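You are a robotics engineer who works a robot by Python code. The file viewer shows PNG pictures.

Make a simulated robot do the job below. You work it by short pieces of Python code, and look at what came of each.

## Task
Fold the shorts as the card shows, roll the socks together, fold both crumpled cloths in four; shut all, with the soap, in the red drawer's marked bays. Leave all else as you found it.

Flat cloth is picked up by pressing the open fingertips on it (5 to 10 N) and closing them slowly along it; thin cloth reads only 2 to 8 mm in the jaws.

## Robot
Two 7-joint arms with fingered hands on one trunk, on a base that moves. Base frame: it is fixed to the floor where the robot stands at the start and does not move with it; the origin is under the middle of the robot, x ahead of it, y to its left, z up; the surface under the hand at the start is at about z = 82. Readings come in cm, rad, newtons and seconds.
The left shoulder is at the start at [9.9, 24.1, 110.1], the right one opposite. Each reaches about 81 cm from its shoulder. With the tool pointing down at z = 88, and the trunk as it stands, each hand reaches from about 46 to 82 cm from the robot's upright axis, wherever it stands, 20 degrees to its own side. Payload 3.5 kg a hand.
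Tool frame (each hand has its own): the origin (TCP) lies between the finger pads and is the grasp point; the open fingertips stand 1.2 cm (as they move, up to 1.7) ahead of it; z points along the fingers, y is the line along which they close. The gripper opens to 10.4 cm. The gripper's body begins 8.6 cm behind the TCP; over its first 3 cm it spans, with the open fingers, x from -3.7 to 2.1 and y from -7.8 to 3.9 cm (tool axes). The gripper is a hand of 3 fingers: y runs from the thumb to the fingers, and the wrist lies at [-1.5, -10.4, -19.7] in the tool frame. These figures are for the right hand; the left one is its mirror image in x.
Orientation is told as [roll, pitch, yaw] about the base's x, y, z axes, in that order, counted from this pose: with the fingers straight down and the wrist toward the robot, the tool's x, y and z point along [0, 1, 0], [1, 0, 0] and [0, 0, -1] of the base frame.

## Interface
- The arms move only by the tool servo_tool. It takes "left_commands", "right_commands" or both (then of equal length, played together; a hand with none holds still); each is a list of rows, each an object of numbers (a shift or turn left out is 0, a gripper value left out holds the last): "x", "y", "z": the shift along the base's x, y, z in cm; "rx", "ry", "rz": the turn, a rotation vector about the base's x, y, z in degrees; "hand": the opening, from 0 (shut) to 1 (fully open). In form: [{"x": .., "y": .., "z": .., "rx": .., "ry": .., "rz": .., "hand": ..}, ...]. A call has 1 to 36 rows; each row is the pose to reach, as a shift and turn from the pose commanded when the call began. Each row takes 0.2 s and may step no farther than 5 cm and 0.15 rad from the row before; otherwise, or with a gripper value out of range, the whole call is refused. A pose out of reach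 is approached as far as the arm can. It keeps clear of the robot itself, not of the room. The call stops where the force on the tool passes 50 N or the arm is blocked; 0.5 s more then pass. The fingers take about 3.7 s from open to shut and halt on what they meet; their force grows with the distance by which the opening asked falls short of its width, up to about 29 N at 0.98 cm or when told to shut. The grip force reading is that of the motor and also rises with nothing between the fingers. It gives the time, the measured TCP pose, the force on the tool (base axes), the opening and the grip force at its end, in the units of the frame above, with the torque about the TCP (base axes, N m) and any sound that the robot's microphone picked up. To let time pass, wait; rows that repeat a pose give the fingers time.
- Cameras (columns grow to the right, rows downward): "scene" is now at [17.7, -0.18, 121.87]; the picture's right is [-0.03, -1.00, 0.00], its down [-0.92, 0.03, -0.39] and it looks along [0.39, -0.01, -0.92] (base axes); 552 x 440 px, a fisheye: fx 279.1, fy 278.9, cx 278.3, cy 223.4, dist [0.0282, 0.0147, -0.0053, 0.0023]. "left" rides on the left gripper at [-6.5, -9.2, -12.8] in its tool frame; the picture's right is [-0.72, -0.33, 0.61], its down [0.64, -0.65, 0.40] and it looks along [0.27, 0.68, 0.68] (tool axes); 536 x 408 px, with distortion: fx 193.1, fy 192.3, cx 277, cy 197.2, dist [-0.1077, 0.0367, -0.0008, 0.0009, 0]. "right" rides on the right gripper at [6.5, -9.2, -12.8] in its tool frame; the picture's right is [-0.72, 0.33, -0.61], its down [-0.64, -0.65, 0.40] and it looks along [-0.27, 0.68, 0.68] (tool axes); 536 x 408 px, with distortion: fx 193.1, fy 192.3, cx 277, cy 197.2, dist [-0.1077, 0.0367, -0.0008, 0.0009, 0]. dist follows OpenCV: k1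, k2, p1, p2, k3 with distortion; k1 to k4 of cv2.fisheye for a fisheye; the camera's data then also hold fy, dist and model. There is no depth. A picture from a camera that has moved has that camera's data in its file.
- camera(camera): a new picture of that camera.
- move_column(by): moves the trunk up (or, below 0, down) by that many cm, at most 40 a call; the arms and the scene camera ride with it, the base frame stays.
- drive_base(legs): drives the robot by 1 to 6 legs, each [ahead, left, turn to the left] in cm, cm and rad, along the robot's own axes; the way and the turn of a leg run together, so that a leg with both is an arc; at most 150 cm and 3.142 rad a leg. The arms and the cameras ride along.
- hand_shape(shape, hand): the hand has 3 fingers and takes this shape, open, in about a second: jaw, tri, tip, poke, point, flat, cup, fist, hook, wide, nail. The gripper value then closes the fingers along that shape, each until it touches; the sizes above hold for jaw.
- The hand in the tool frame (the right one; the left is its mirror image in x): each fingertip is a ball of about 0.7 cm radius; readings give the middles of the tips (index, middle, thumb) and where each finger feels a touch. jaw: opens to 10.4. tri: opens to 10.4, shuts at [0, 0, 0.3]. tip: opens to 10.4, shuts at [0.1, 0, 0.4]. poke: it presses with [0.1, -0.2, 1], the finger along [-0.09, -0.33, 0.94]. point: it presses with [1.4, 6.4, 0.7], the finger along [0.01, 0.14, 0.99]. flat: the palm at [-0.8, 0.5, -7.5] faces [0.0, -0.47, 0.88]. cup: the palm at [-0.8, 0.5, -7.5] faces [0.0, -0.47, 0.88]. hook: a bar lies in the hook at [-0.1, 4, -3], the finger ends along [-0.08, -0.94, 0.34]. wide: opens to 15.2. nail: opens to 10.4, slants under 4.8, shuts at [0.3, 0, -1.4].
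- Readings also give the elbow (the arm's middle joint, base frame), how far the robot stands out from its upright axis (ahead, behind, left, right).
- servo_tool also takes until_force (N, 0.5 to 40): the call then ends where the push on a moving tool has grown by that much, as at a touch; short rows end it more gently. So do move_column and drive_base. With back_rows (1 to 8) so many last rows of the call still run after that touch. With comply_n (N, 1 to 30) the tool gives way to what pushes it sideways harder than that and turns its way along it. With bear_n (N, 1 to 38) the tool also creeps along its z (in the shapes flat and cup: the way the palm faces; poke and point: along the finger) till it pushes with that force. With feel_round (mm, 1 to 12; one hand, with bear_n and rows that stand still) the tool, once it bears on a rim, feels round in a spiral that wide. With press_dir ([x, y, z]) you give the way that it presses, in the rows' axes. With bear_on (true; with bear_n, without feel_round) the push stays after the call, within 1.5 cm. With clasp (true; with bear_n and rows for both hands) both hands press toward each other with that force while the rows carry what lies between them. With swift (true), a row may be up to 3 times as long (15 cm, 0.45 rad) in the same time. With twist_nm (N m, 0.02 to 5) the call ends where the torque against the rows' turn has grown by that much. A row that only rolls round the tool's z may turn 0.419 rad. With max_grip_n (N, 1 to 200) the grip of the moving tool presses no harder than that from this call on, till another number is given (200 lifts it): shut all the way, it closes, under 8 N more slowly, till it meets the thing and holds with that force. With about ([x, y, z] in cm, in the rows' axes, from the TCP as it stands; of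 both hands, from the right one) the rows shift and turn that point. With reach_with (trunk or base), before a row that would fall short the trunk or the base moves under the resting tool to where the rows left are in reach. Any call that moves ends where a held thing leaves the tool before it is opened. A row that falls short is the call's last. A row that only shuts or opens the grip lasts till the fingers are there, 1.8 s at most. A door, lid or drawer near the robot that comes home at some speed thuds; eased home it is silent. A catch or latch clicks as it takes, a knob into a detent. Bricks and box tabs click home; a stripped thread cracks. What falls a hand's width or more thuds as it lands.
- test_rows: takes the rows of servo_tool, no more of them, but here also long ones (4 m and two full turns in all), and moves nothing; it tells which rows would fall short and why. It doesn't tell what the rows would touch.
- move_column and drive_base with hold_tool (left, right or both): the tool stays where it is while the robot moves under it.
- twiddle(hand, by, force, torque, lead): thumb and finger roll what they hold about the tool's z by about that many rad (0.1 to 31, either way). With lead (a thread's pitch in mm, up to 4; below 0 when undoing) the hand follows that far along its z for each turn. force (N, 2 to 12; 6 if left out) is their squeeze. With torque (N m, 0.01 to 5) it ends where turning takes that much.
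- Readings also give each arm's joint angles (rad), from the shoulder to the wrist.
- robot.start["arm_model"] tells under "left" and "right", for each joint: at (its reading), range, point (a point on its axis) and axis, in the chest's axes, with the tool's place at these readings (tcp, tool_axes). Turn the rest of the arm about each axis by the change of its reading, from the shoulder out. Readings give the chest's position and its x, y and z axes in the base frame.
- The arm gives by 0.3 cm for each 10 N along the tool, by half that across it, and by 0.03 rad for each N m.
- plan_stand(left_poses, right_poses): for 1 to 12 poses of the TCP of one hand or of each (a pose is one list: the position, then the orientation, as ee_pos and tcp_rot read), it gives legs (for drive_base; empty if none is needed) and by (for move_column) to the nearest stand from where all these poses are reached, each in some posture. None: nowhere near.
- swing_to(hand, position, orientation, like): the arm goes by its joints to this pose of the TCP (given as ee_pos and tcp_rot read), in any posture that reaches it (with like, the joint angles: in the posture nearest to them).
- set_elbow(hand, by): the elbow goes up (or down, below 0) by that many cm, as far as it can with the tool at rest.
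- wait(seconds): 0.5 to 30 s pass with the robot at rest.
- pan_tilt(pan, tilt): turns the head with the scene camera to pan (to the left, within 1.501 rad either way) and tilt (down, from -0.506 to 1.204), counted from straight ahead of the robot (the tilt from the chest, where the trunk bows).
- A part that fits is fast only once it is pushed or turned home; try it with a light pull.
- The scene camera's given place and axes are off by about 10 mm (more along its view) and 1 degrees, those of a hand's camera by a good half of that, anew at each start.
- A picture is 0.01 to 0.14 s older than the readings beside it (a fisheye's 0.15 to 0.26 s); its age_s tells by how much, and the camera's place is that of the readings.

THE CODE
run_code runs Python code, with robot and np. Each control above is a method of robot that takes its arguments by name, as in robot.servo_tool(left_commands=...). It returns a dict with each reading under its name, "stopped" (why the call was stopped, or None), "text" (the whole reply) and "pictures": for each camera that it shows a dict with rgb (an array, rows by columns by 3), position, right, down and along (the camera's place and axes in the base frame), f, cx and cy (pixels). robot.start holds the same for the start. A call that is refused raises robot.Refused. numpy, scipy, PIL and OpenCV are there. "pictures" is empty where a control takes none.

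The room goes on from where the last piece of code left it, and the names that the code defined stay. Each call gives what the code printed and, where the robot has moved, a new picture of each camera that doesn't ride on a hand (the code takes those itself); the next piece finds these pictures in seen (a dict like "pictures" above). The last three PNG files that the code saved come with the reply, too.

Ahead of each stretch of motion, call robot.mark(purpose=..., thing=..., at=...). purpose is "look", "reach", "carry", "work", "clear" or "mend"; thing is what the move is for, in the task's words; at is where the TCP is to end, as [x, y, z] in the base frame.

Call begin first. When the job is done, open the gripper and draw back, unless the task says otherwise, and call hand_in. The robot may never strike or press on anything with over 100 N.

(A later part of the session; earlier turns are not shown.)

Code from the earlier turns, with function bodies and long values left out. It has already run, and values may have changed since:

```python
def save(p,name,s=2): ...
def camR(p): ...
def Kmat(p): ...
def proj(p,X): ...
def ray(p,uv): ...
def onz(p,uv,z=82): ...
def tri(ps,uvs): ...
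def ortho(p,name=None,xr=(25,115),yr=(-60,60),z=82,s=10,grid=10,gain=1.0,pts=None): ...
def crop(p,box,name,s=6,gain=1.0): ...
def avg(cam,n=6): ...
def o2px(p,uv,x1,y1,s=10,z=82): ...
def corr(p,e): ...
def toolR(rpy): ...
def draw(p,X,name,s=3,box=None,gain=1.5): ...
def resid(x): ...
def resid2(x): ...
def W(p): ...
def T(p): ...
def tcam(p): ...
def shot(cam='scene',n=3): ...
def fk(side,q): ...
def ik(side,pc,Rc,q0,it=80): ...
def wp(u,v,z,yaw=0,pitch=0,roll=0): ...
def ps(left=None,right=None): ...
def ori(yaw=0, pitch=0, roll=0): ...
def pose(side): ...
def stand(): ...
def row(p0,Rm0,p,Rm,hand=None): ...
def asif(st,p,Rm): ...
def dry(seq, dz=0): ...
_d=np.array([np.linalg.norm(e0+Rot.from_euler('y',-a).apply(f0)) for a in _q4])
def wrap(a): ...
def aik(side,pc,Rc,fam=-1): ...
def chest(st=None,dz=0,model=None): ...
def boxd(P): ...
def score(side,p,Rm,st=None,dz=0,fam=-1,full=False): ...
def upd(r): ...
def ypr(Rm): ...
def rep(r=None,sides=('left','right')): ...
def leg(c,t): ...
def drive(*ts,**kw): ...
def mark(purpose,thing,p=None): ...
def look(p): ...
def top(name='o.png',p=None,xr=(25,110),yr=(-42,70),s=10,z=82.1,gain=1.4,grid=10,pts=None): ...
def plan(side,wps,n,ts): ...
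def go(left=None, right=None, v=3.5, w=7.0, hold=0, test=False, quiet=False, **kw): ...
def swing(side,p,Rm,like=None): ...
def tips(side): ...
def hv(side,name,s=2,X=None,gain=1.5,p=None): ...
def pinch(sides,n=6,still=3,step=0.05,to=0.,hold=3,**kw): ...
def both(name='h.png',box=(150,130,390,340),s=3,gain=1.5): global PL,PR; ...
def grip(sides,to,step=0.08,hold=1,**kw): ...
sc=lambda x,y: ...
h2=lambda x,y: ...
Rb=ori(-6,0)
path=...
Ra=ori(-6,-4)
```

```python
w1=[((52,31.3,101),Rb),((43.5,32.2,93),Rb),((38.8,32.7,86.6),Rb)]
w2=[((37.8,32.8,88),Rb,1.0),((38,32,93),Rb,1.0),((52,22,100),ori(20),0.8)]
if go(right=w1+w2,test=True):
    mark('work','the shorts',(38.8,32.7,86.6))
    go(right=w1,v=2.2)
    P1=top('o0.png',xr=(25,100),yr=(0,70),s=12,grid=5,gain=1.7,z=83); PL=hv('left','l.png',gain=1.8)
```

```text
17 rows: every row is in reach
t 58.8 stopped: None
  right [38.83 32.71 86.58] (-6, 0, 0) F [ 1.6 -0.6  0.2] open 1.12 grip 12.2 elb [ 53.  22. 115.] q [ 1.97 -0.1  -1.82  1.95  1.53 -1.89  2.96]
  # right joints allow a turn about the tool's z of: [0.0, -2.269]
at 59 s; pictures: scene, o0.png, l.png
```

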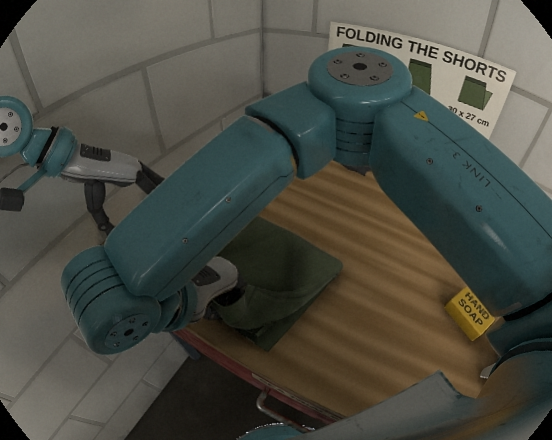

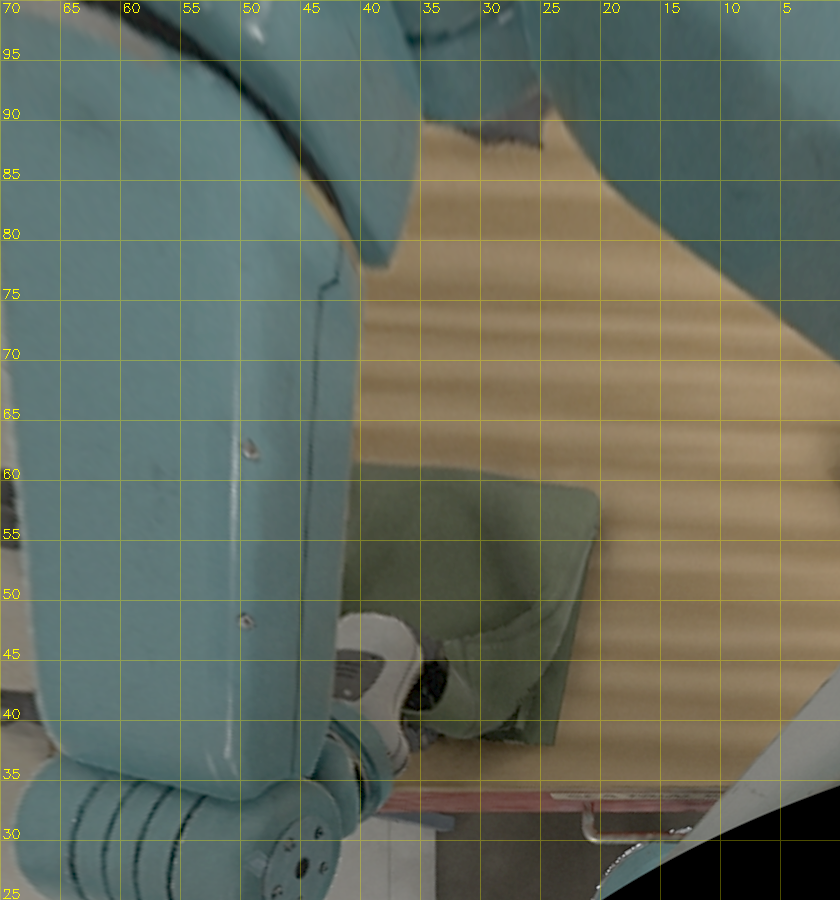

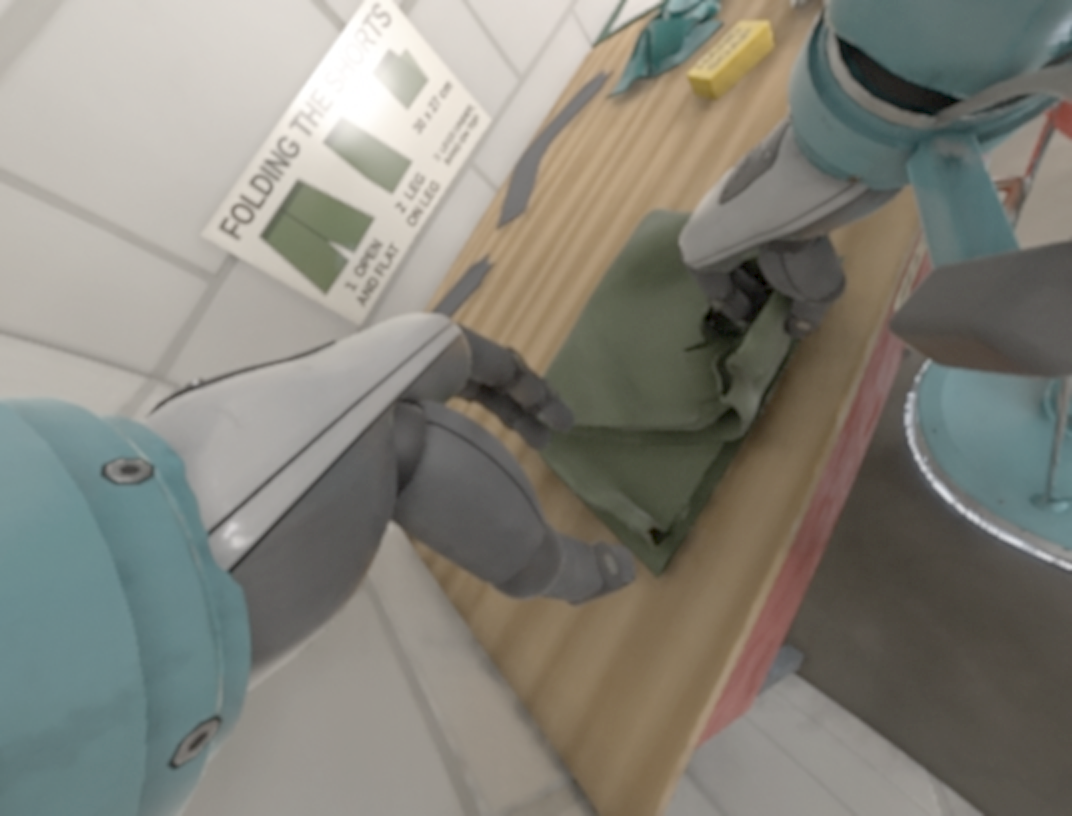

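```python
w2=[((37.5,32.5,86.2),ori(5),0.9),((29.5,31,85.6),ori(25),0.9),((31,31,92),ori(35),0.9),((56,22,100),ori(45),0.8)]
if go(right=w2,test=True):
    mark('clear','the shorts',(56,22,100))
    grip(('right',),0.7,step=0.14,hold=0)
    go(right=w2,v=2.5,max_grip_n=200)
    P=top(xr=(25,100),yr=(0,70),s=12,grid=5,gain=1.7,z=83); PL=hv('left','l.png',gain=1.8); PR=hv('right','r.png',gain=1.8)
```

```text
15 rows: right hand would fall short: row 4, 5, 6, 7, 8, 9, 10, 11, 12, 13, 14, 15 (row 4: the arm would meet the robot's body; short by 1.4 cm and 0.052 rad; the last pose is in reach with the trunk moved by -5.0 cm; with reach_with the robot looks for a place from which the rows are in reach)
at 59 s; pictures: scene
```

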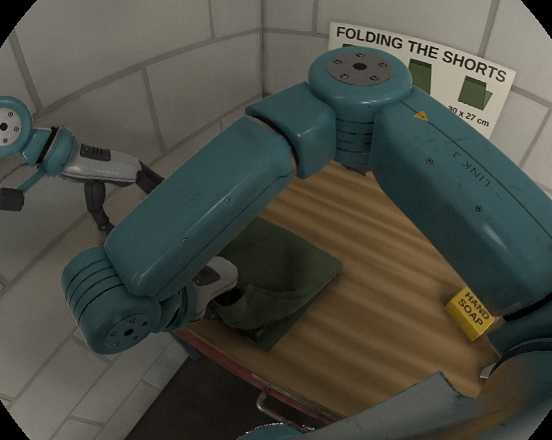

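```python
mark('clear','the shorts',(38.8,32.7,86.6))
r=grip(('right',),0.95,step=0.14,hold=1,max_grip_n=200); rep(r,('right',))
PL=hv('left','l.png',gain=1.8); PR=hv('right','r.png',gain=1.8)
```

```text
t 62.8 stopped: None
  right [38.84 32.7  86.59] (-6, 0, 0) F [ 0.6 -0.1  0.5] open 9.59 grip 0.1 elb [ 53.  22. 115.] q [ 1.97 -0.1  -1.82  1.95  1.53 -1.89  2.96]
  # left_mean force: [0.53, -0.2, -0.03] | right_mean force: [0.54, -0.22, 0.69] | right joints allow a turn about the tool's z of: [0.0, -2.269]
at 63 s; pictures: scene, l.png, r.png
```

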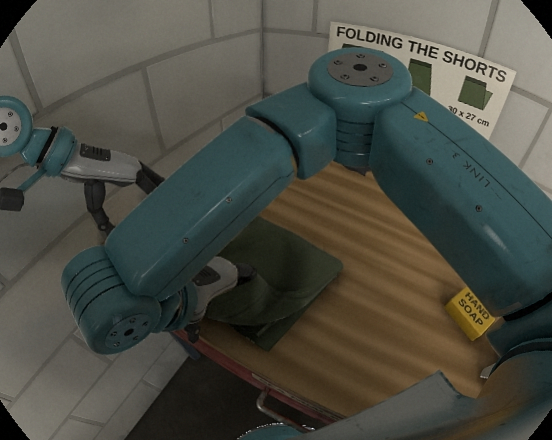

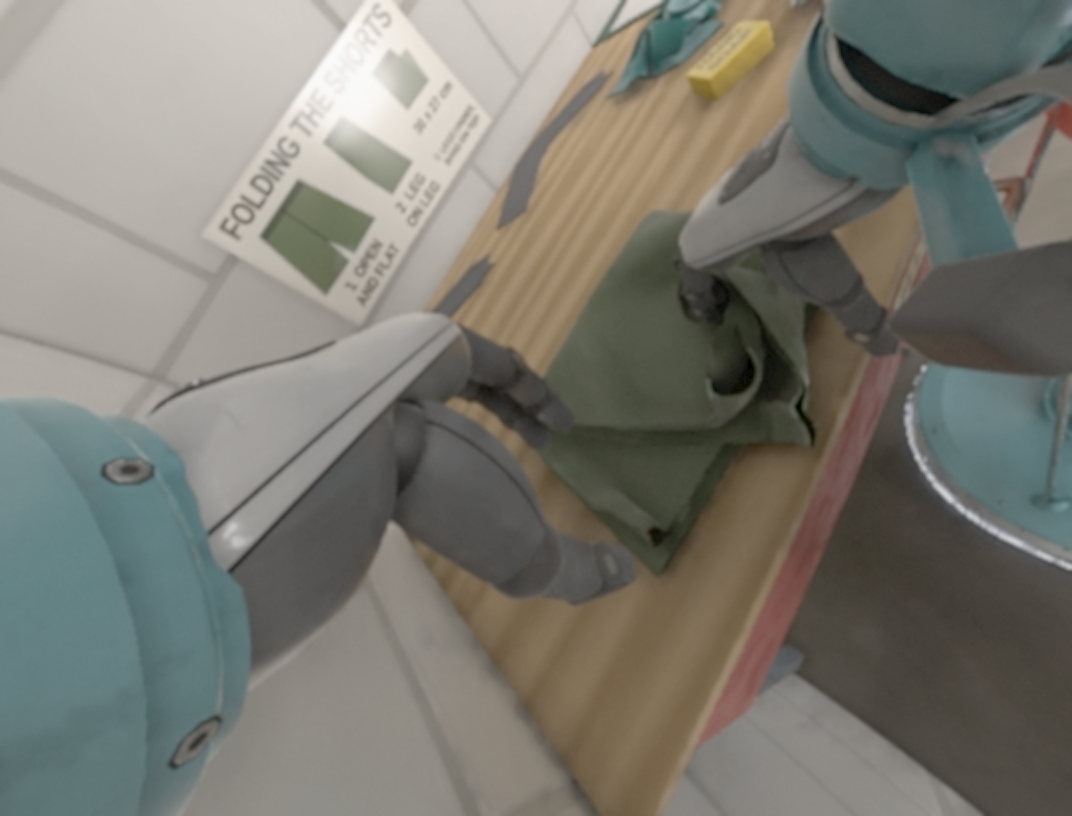

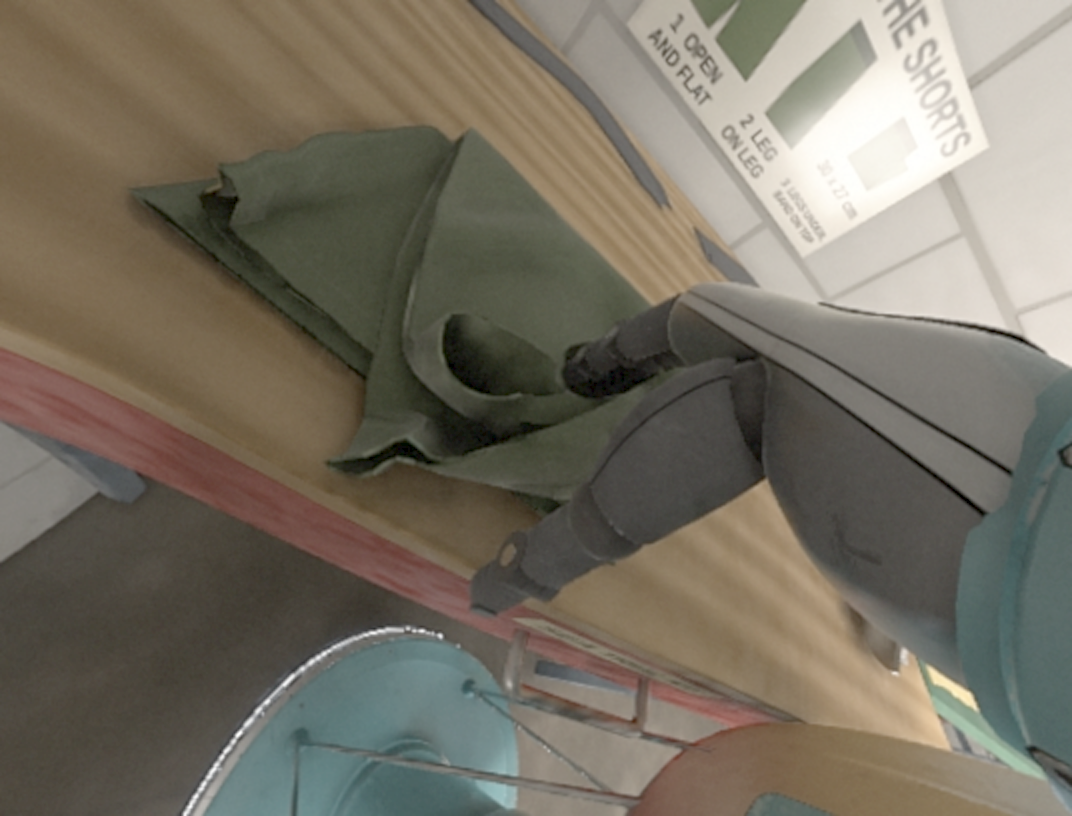

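```python
P=shot(n=6); crop(P,(180,220,350,360),'c1.png',7,gain=2.2)
crop(PL,(300,90,440,250),'c2.png',7,gain=2.0); print(tips('right').round(1))
```

```text
[[44.5 32.7 86.3]
 [44.5 30.9 86.3]
 [33.1 33.3 86.4]]
at 63 s; pictures: c1.png, c2.png
```

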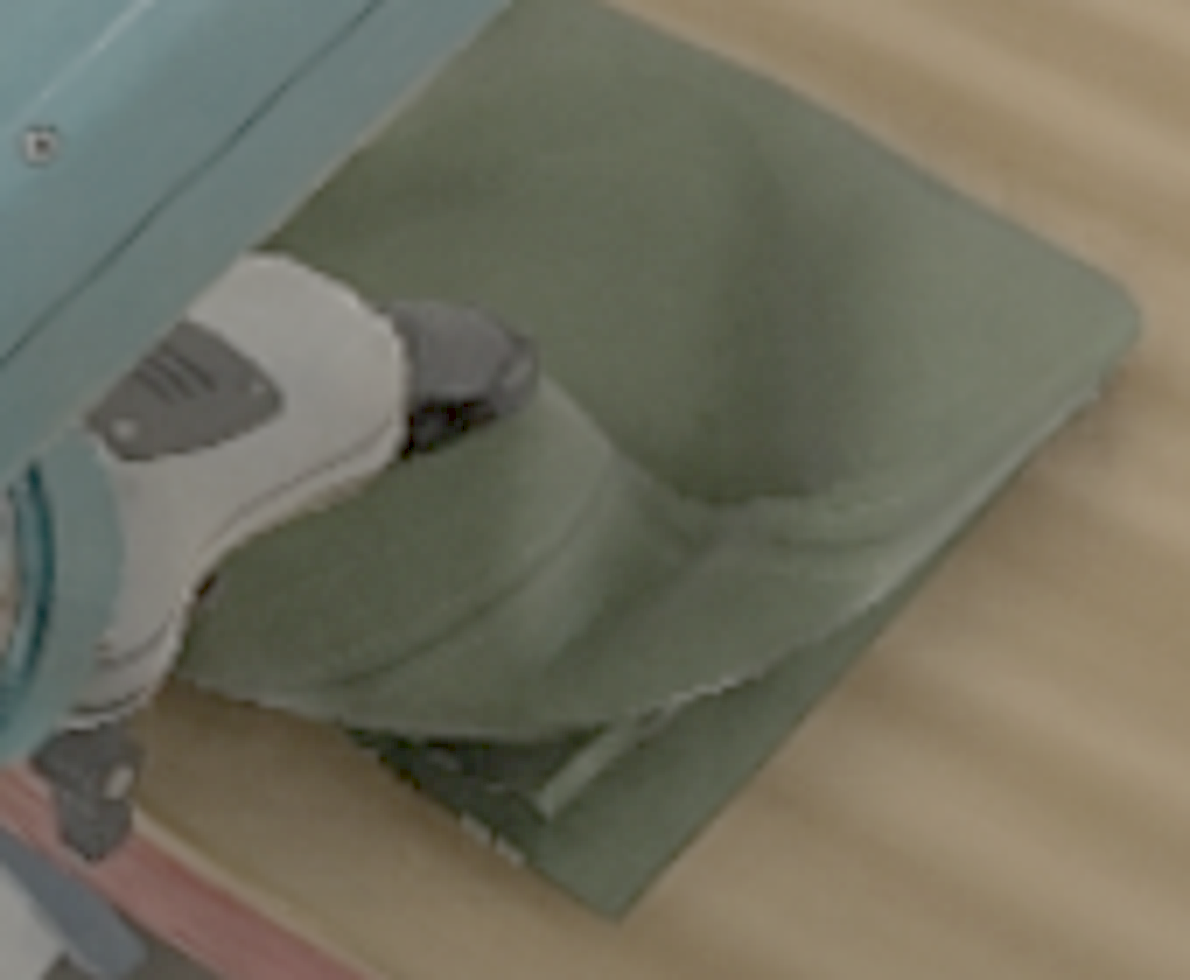

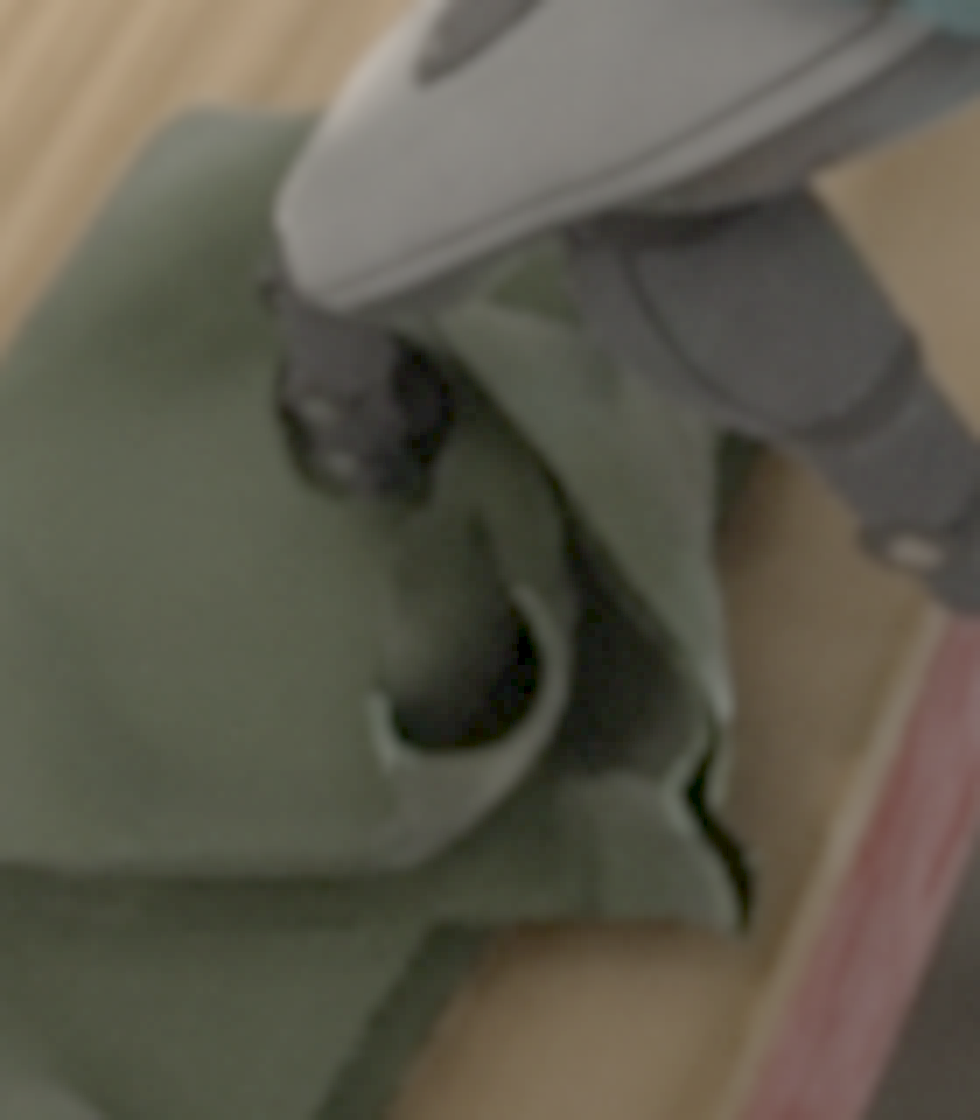

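```python
mark('mend','the shorts',(25.5,31,86.6))
r=drive((0,3,48)); rep(r)
P=top(xr=(20,100),yr=(0,70),s=12,grid=5,gain=1.7,z=83); PL=hv('left','l.png',gain=1.8); PR=hv('right','r.png',gain=1.8)
```

```text
stand [-0.1  2.8 47.7]
t 66.6 stopped: None
  left [26.87 45.42 97.02] (-30, 0, 0) F [0.2 0.4 0.5] open 6.27 grip 0.1 elb [ -9.  55. 117.] q [ 2.1   0.73 -1.75  1.82  2.02 -0.93 -0.38]
  right [25.69 30.15 86.64] (-6, 0, 0) F [ 0.5 -0.1  0.5] open 9.57 grip 0.1 elb [ 40.  19. 115.] q [ 1.97 -0.1  -1.82  1.95  1.53 -1.89  2.96]
at 67 s; pictures: scene, o.png, l.png, r.png
```

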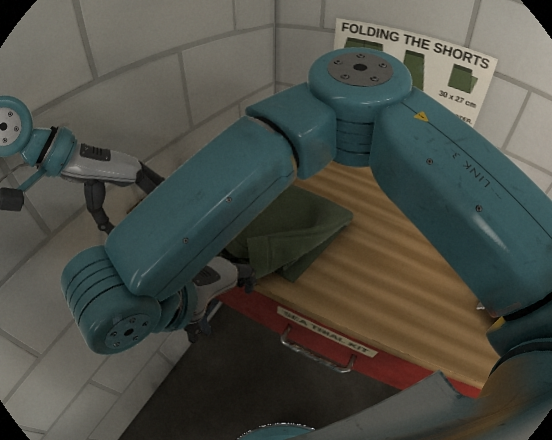

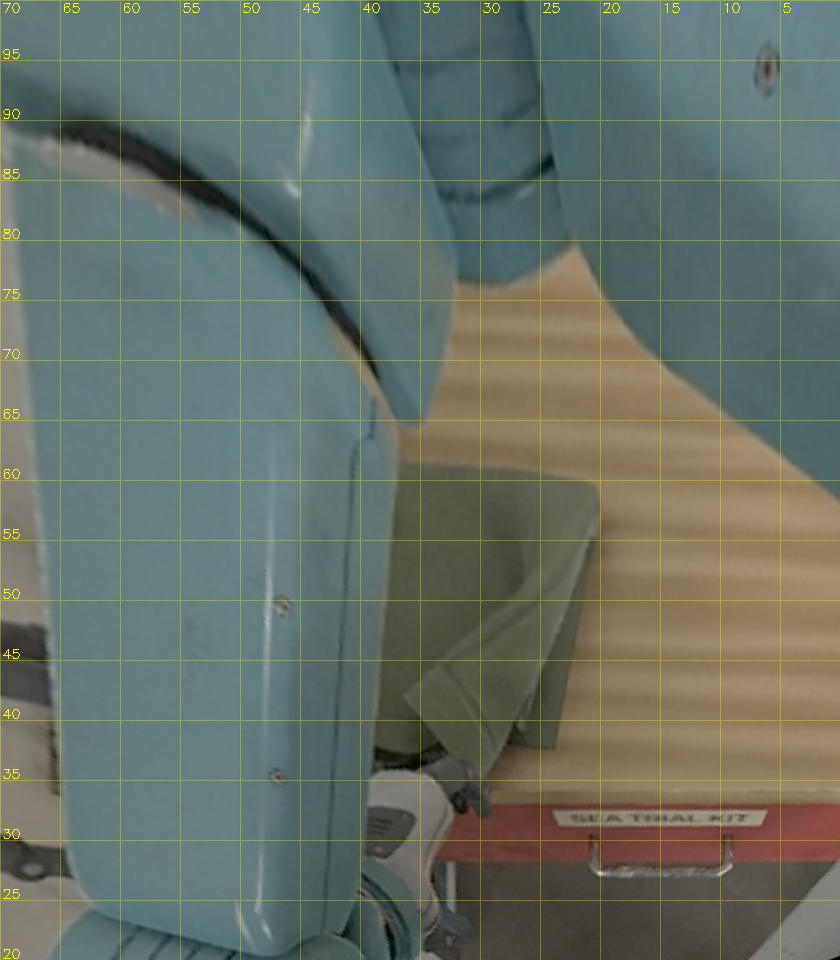

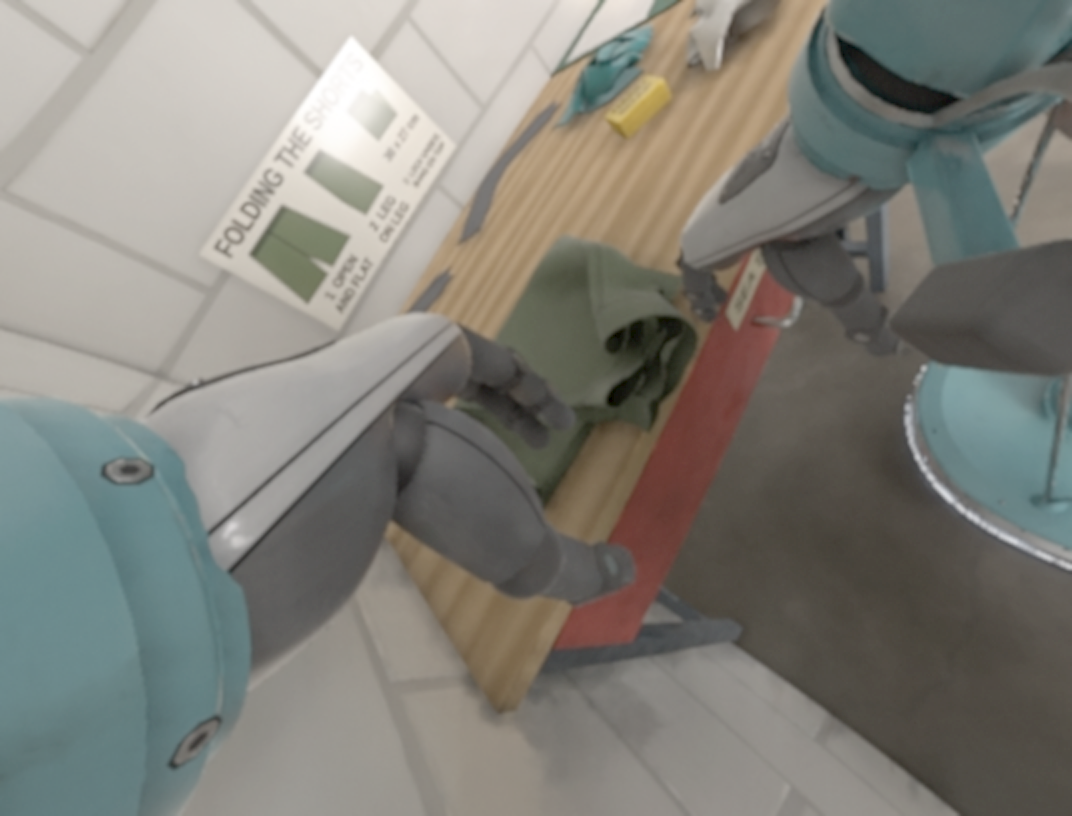

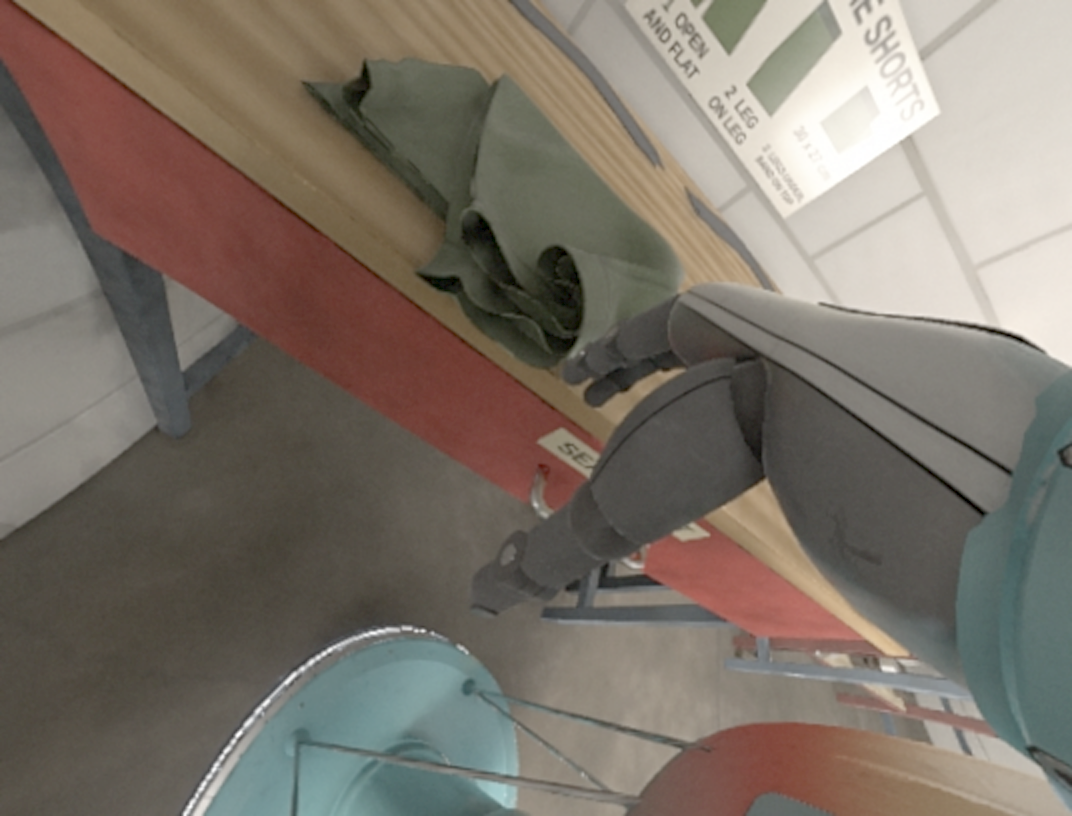

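```python
X,e=tri([P,PL,PR],[proj(P,[42,36.3,83])[0],h2(605,343),h2(540,268)]); print(X.round(1),np.round(e,2))
X2,e=tri([PL,PR],[h2(650,427),h2(418,272)]); print(X2.round(1),np.round(e,2))
X3,e=tri([PL,PR],[h2(612,400),h2(463,213)]); print(X3.round(1),np.round(e,2))
Rl=ori(-95,20)
Lw=[((33,43,93),ori(-70,10),0.1),((38.5,38.5,87.2),Rl,0.05)]
Rw=[((30,15,95),ori(25),0.8),((42,-4,100),ori(50),0.7)]
go(left=Lw+[((38,32,86.3),),((35.5,21,85.5),),((36,19,92),)],right=Rw+[Rw[-1]]*3,test=True)
```

```text
[40.  34.4 85.3] [0.65 0.62 1.09]
[34.3 39.5 82.4] [0.09 0.09]
[36.  39.3 86.3] [0.2 0.2]
23 rows: left hand would fall short: row 13, 14, 15 (row 13: the arm is stretched; short by 1.5 cm and 0.07 rad; another posture of the arm reaches the last pose; with reach_with the robot looks for a place from which the rows are in reach) | right hand would fall short: row 6, 7, 8, 9, 10, 11, 12, 13, 14, 15, 16, 17, 18, 19, 20, 21, 22, 23 (row 6: joint 4 at its end (1 is at the shoulder); short by 1.3 cm and 0.035 rad; the last pose is in reach with the trunk moved by -10.0 cm; with reach_with the robot looks for a place from which the rows are in reach)
at 67 s; pictures: scene
```

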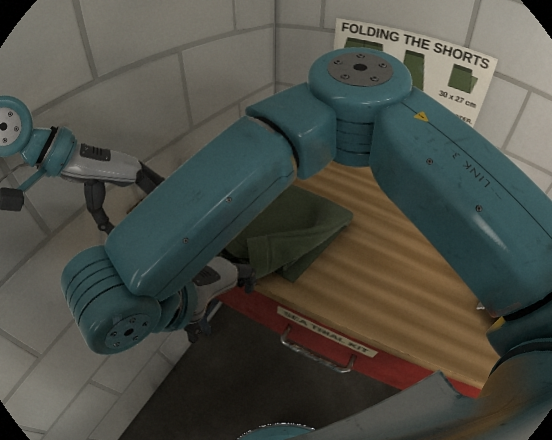

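```python
Rl=ori(-75,20)
Lw=[((33,44,94),ori(-55,10),0.3),((39,40,91),ori(-70,18),0.1),((40.3,37.8,86.0),Rl,0.05)]
Rw=[((31,27,94),ori(10),0.9),((48,16,98),ori(35),0.8),((60,2,98),ori(48),0.7)]
L2=[((39.3,32,85.9),),((36,21,85.6),),((36,19,93),ori(-70,10))]
if go(left=Lw+L2,right=Rw+[Rw[-1]]*3,test=True):
    mark('mend','the shorts',(36,21,85.6))
    go(left=Lw,right=Rw,hold=1)
    P=top(xr=(20,70),yr=(10,60),s=18,grid=5,gain=1.7,z=84); PL=hv('left','l.png',gain=1.8); print(tips('left').round(1))
```

```text
26 rows: right hand would fall short: row 11, 12, 13, 14, 15 (row 11: joint 4 at its end (1 is at the shoulder); short by 3.9 cm and 0.07 rad; another posture of the arm reaches the last pose; with reach_with the robot looks for a place from which the rows are in reach)
at 67 s; pictures: scene
```

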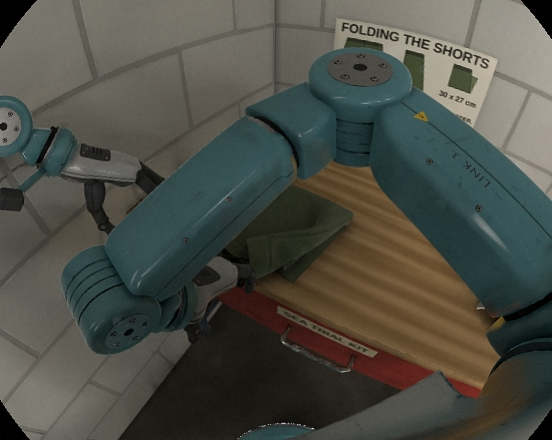

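```python
print(_d.min(),_d.max())
Rw=[((34,30,94),ori(8),0.9),((54,23,97),ori(30),0.8),((68,8,97),ori(45),0.7)]
Lw=[((30,46,96),ori(-45,5),0.4),((39,41,92),ori(-70,18),0.1),((40.3,37.8,86.0),Rl,0.05)]
if go(left=Lw+L2,right=Rw+[Rw[-1]]*3,test=True):
    mark('mend','the shorts',(36,21,85.6))
    go(left=Lw,right=Rw,hold=1)
    P=top(xr=(20,70),yr=(10,60),s=18,grid=5,gain=1.7,z=84); PL=hv('left','l.png',gain=1.8); print(tips('left').round(1))
```

```text
23.31647109622608 58.28470523932288
27 rows: every row is in reach
t 70.8 stopped: None
  left [40.34 37.79 85.96] (-75, 20, 0) F [0.7 0.1 1.2] open 0.73 grip 0.2 elb [ 11.  46. 104.] q [ 1.59 -0.02 -1.45  0.61  2.35 -1.47 -1.62]
  right [68.01  7.98 96.95] (45, 0, 0) F [-0.3  1.   0.9] open 7.22 grip 0.1 elb [ 49. -24. 111.] q [ 2.38  1.58 -1.94  1.91  1.4  -1.18  0.41]
  # left joints allow a turn about the tool's z of: [0.0, -1.571] | right joints allow a turn about the tool's z of: [2.967, -2.269]
[[40.1 36.7 85.9]
 [41.7 37.1 85.9]
 [40.1 38.6 85.4]]
at 71 s; pictures: scene, o.png, l.png
```

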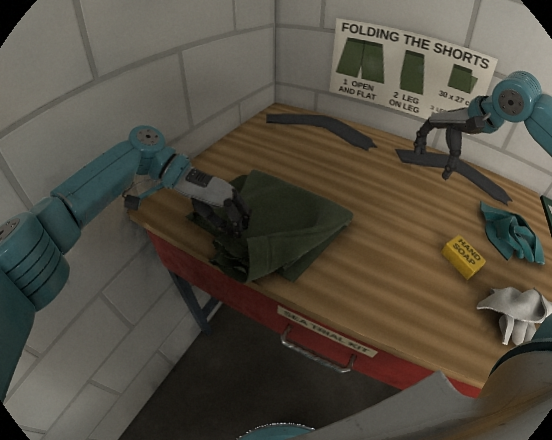

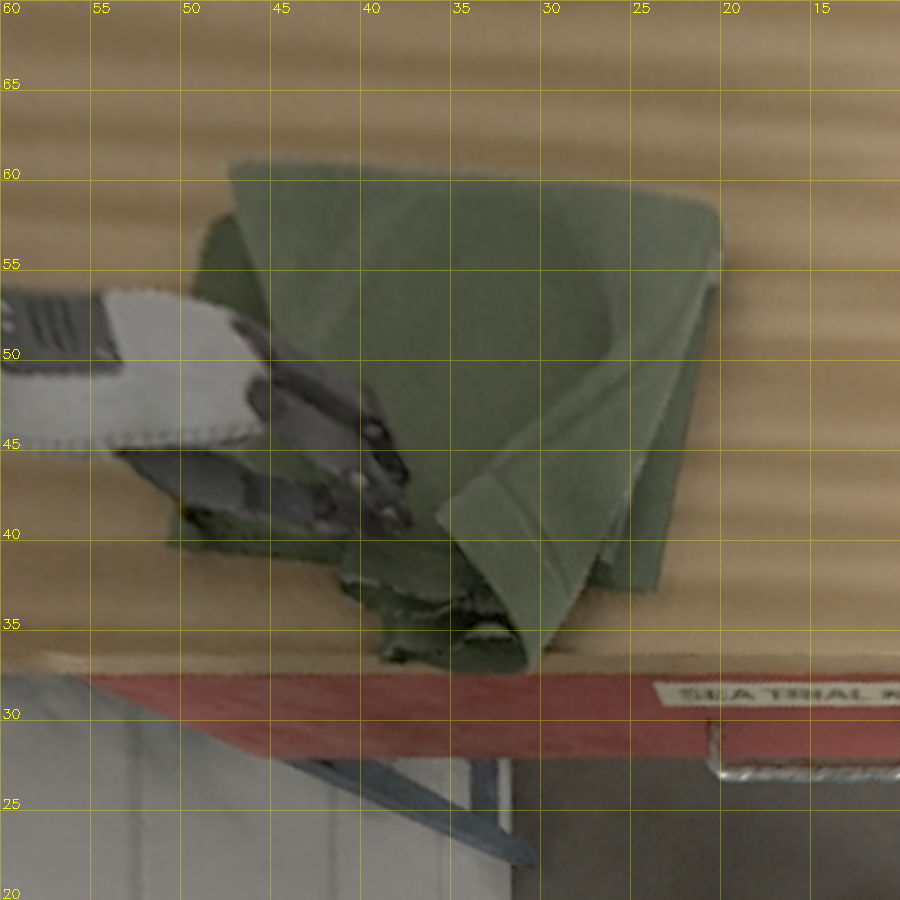

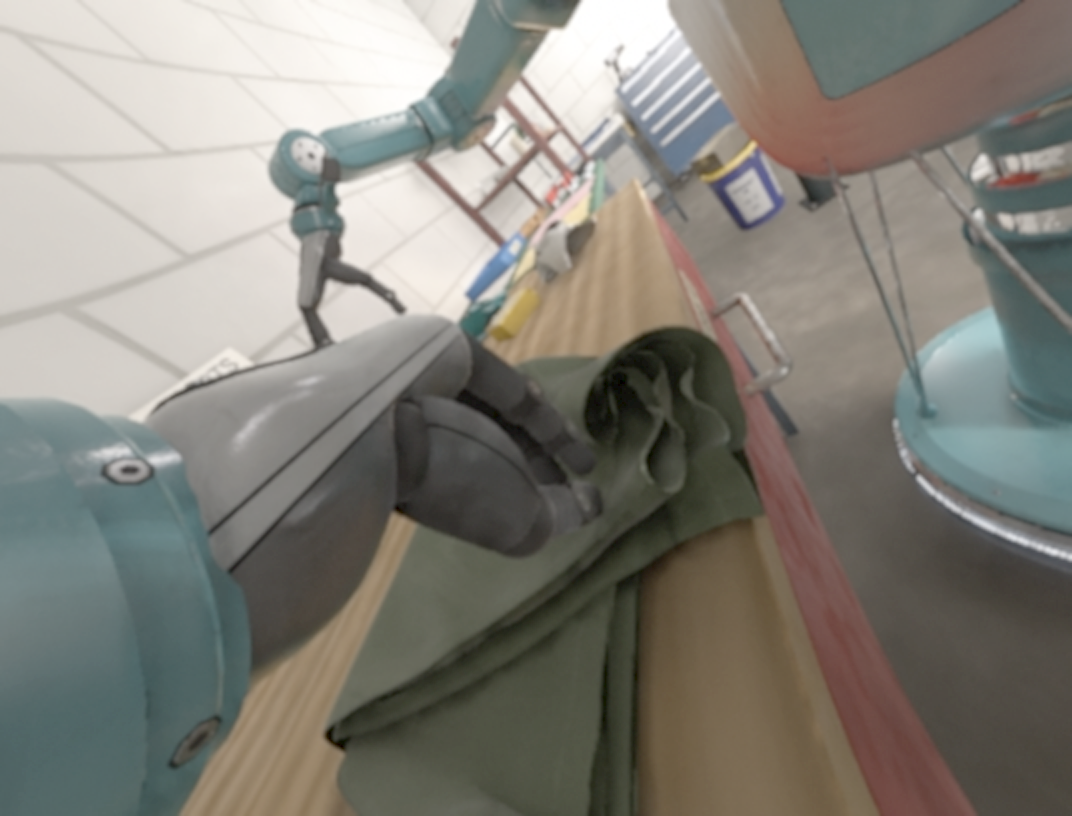

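```python
L2=[((38.5,32,86.0),),((34.5,20.5,85.3),),((35,19,90),ori(-70,12)),((36,32,100),ori(-40,0),0.5)]
if go(left=L2,test=True):
    go(left=L2,v=2.0)
    P=top(xr=(20,70),yr=(10,60),s=18,grid=5,gain=1.7,z=84); PL=hv('left','l.png',gain=1.8)
```

```text
12 rows: every row is in reach
t 75.3 stopped: None
  left [ 35.94  32.01 100.02] (-40, 0, 0) F [ 1.  -0.3 -0.6] open 5.1 grip 0.1 elb [  3.  50. 122.] q [ 2.22  0.28 -1.79  1.65  2.16 -0.83 -0.32]
  # left joints allow a turn about the tool's z of: [1.571, -1.745]
at 75 s; pictures: scene, o.png, l.png
```

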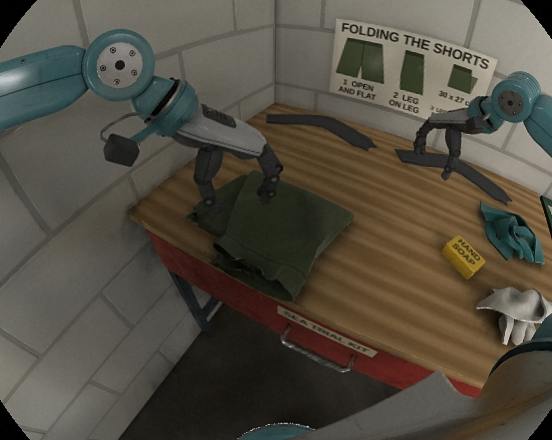

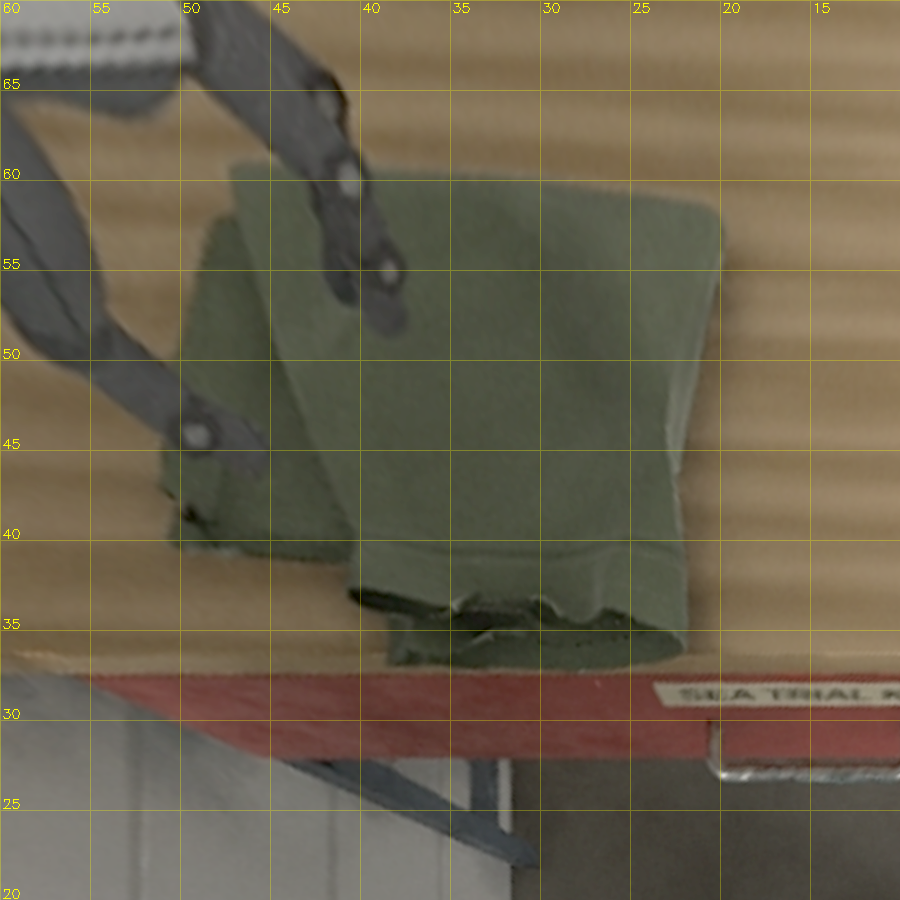

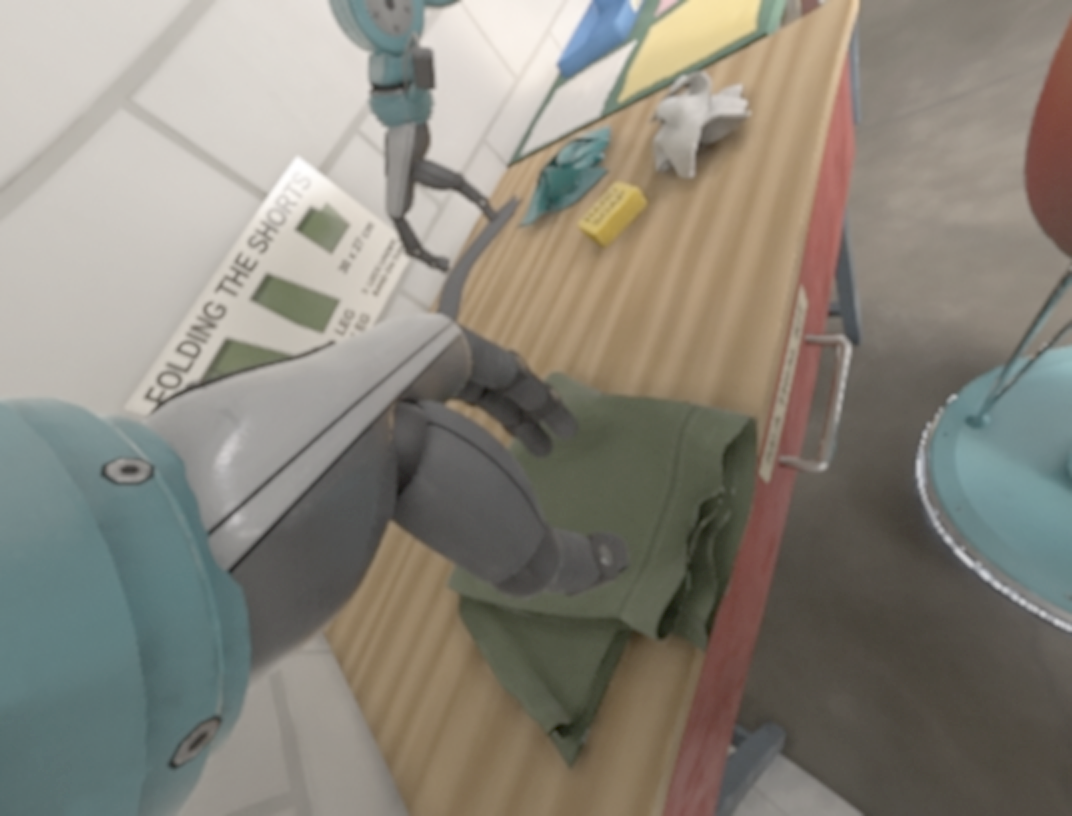

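```python
stA=(13,8,55)
Rt=ori(69,3)
lay=[((93.9,25,83.3),Rt),((90,28,100),ori(75,20)),((78,38,118),ori(80,45)),((74,40,125),ori(80,50)),((74,30,110),ori(80,35)),((73,14,92),ori(72,20)),((73,8,85),ori(69,15))]
print([round(float(score('right',*w,stA)),2) for w in lay]); print(dry([(stA,None,w) for w in lay]))
mark('reach','the socks',(93.9,25,88))
r=drive(stA); rep(r)
look((78,22,82))
go(right=[((93.7,25,88),Rt,0.47)],hold=1)
P=top(xr=(55,110),yr=(-30,70),s=12,grid=5,gain=1.7,z=82.3); PR=shot('right'); ortho(PR,'r.png',xr=(80,108),yr=(10,45),s=25,z=82.3,gain=1.8,grid=2,pts=tips('right'))
```

```text
[0.29, 0.76, 0.81, 0.77, 0.5, 0.31, 0.37]
every row is in reach
stand [13.1  7.7 55.2]
t 77.2 stopped: None
  left [ 45.05  41.45 100.  ] (-33, 0, 0) F [ 0.8  0.6 -0.3] open 5.1 grip 0.1 elb [ 10.  55. 122.] q [ 2.22  0.28 -1.79  1.65  2.16 -0.83 -0.32]
  right [79.85 21.73 96.94] (52, 0, 0) F [0.3 0.3 0.4] open 7.22 grip 0.1 elb [ 65. -13. 111.] q [ 2.38  1.58 -1.94  1.91  1.4  -1.18  0.41]
t 80.1 stopped: None
  right [93.68 25.02 87.99] (69, 3, 0) F [-0.8 -0.9  1.1] open 4.82 grip 0.1 elb [ 68.  -2. 111.] q [ 1.93  1.2  -1.93  0.98  2.16 -0.82 -0.68]
  # right joints allow a turn about the tool's z of: [2.269, -0.349]
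at 80 s; pictures: scene, o.png, r.png
```

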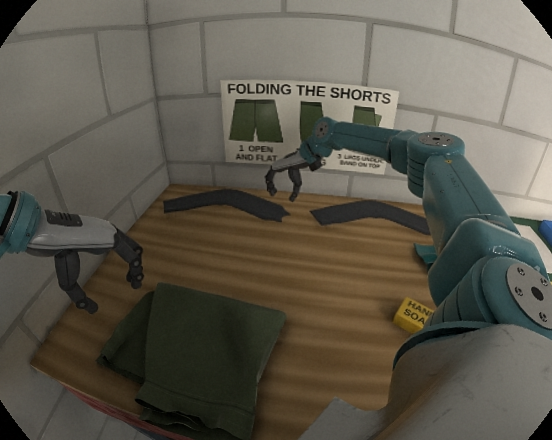

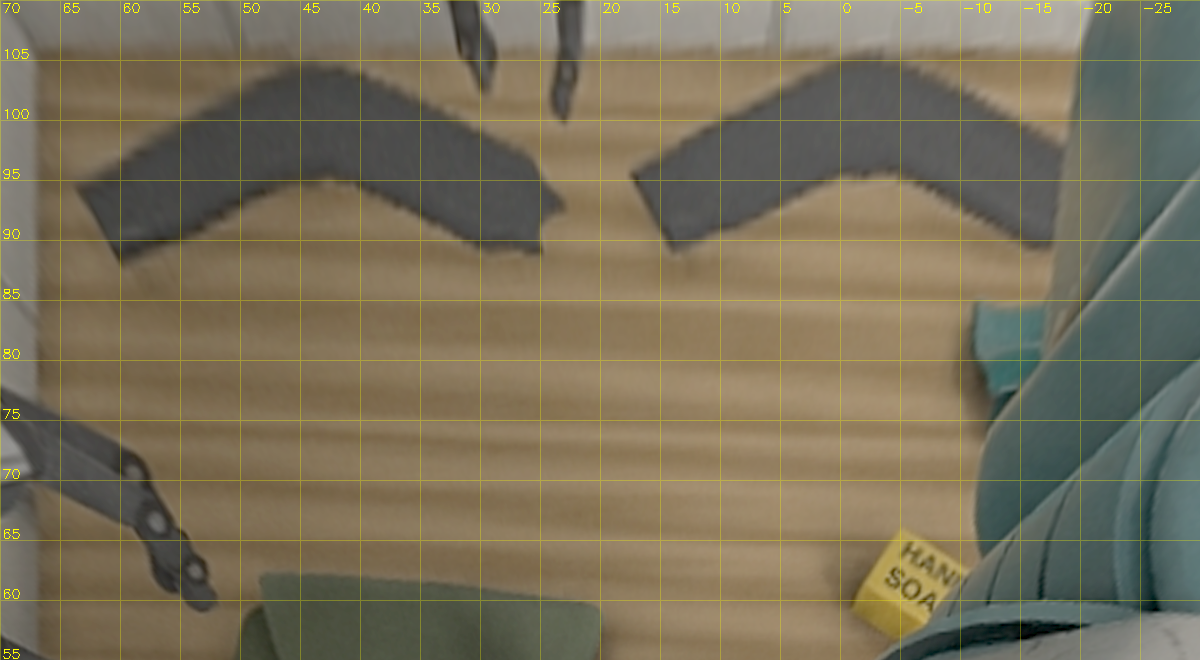

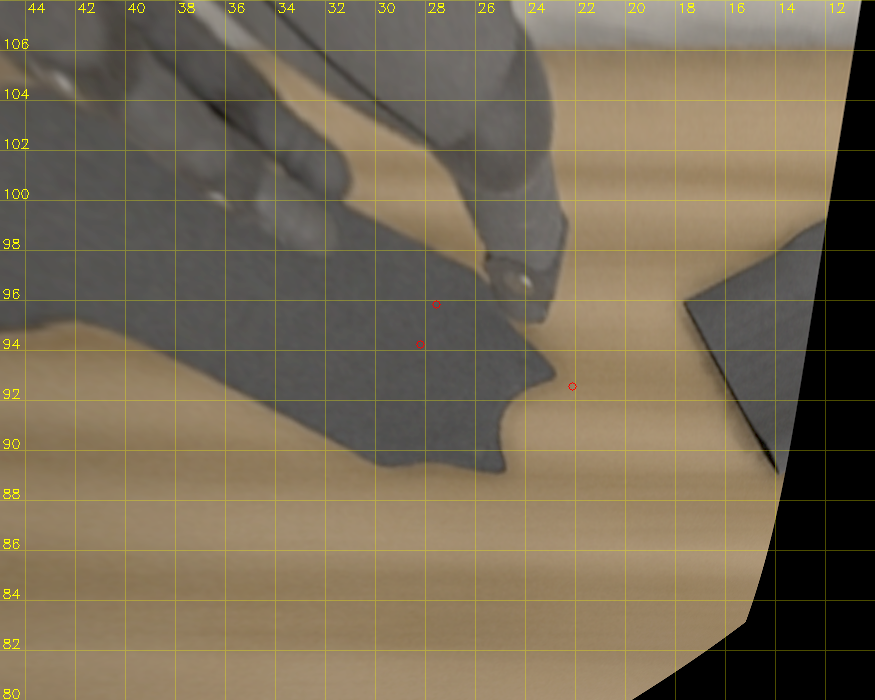

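```python
Rt=ori(65,2)
go(right=[((93.2,26.3,83.6),Rt)],v=1.8,quiet=True)
pinch(('right',),n=6,still=3,max_grip_n=10)
both()
```

```text
t 85.8 stopped: None
  right [93.31 26.44 83.13] (65, 2, 0) F [0.9 0.6 6.9] open 0.99 grip 10.2 elb [ 69.  -1. 110.] q [ 1.85  1.15 -1.99  0.98  2.19 -0.67 -0.61]
  # left_mean force: [0.92, -0.25, -0.11] | right_mean force: [0.27, 0.13, 4.84] | right joints allow a turn about the tool's z of: [0.175, -0.349]
at 86 s; pictures: scene, h.png
```

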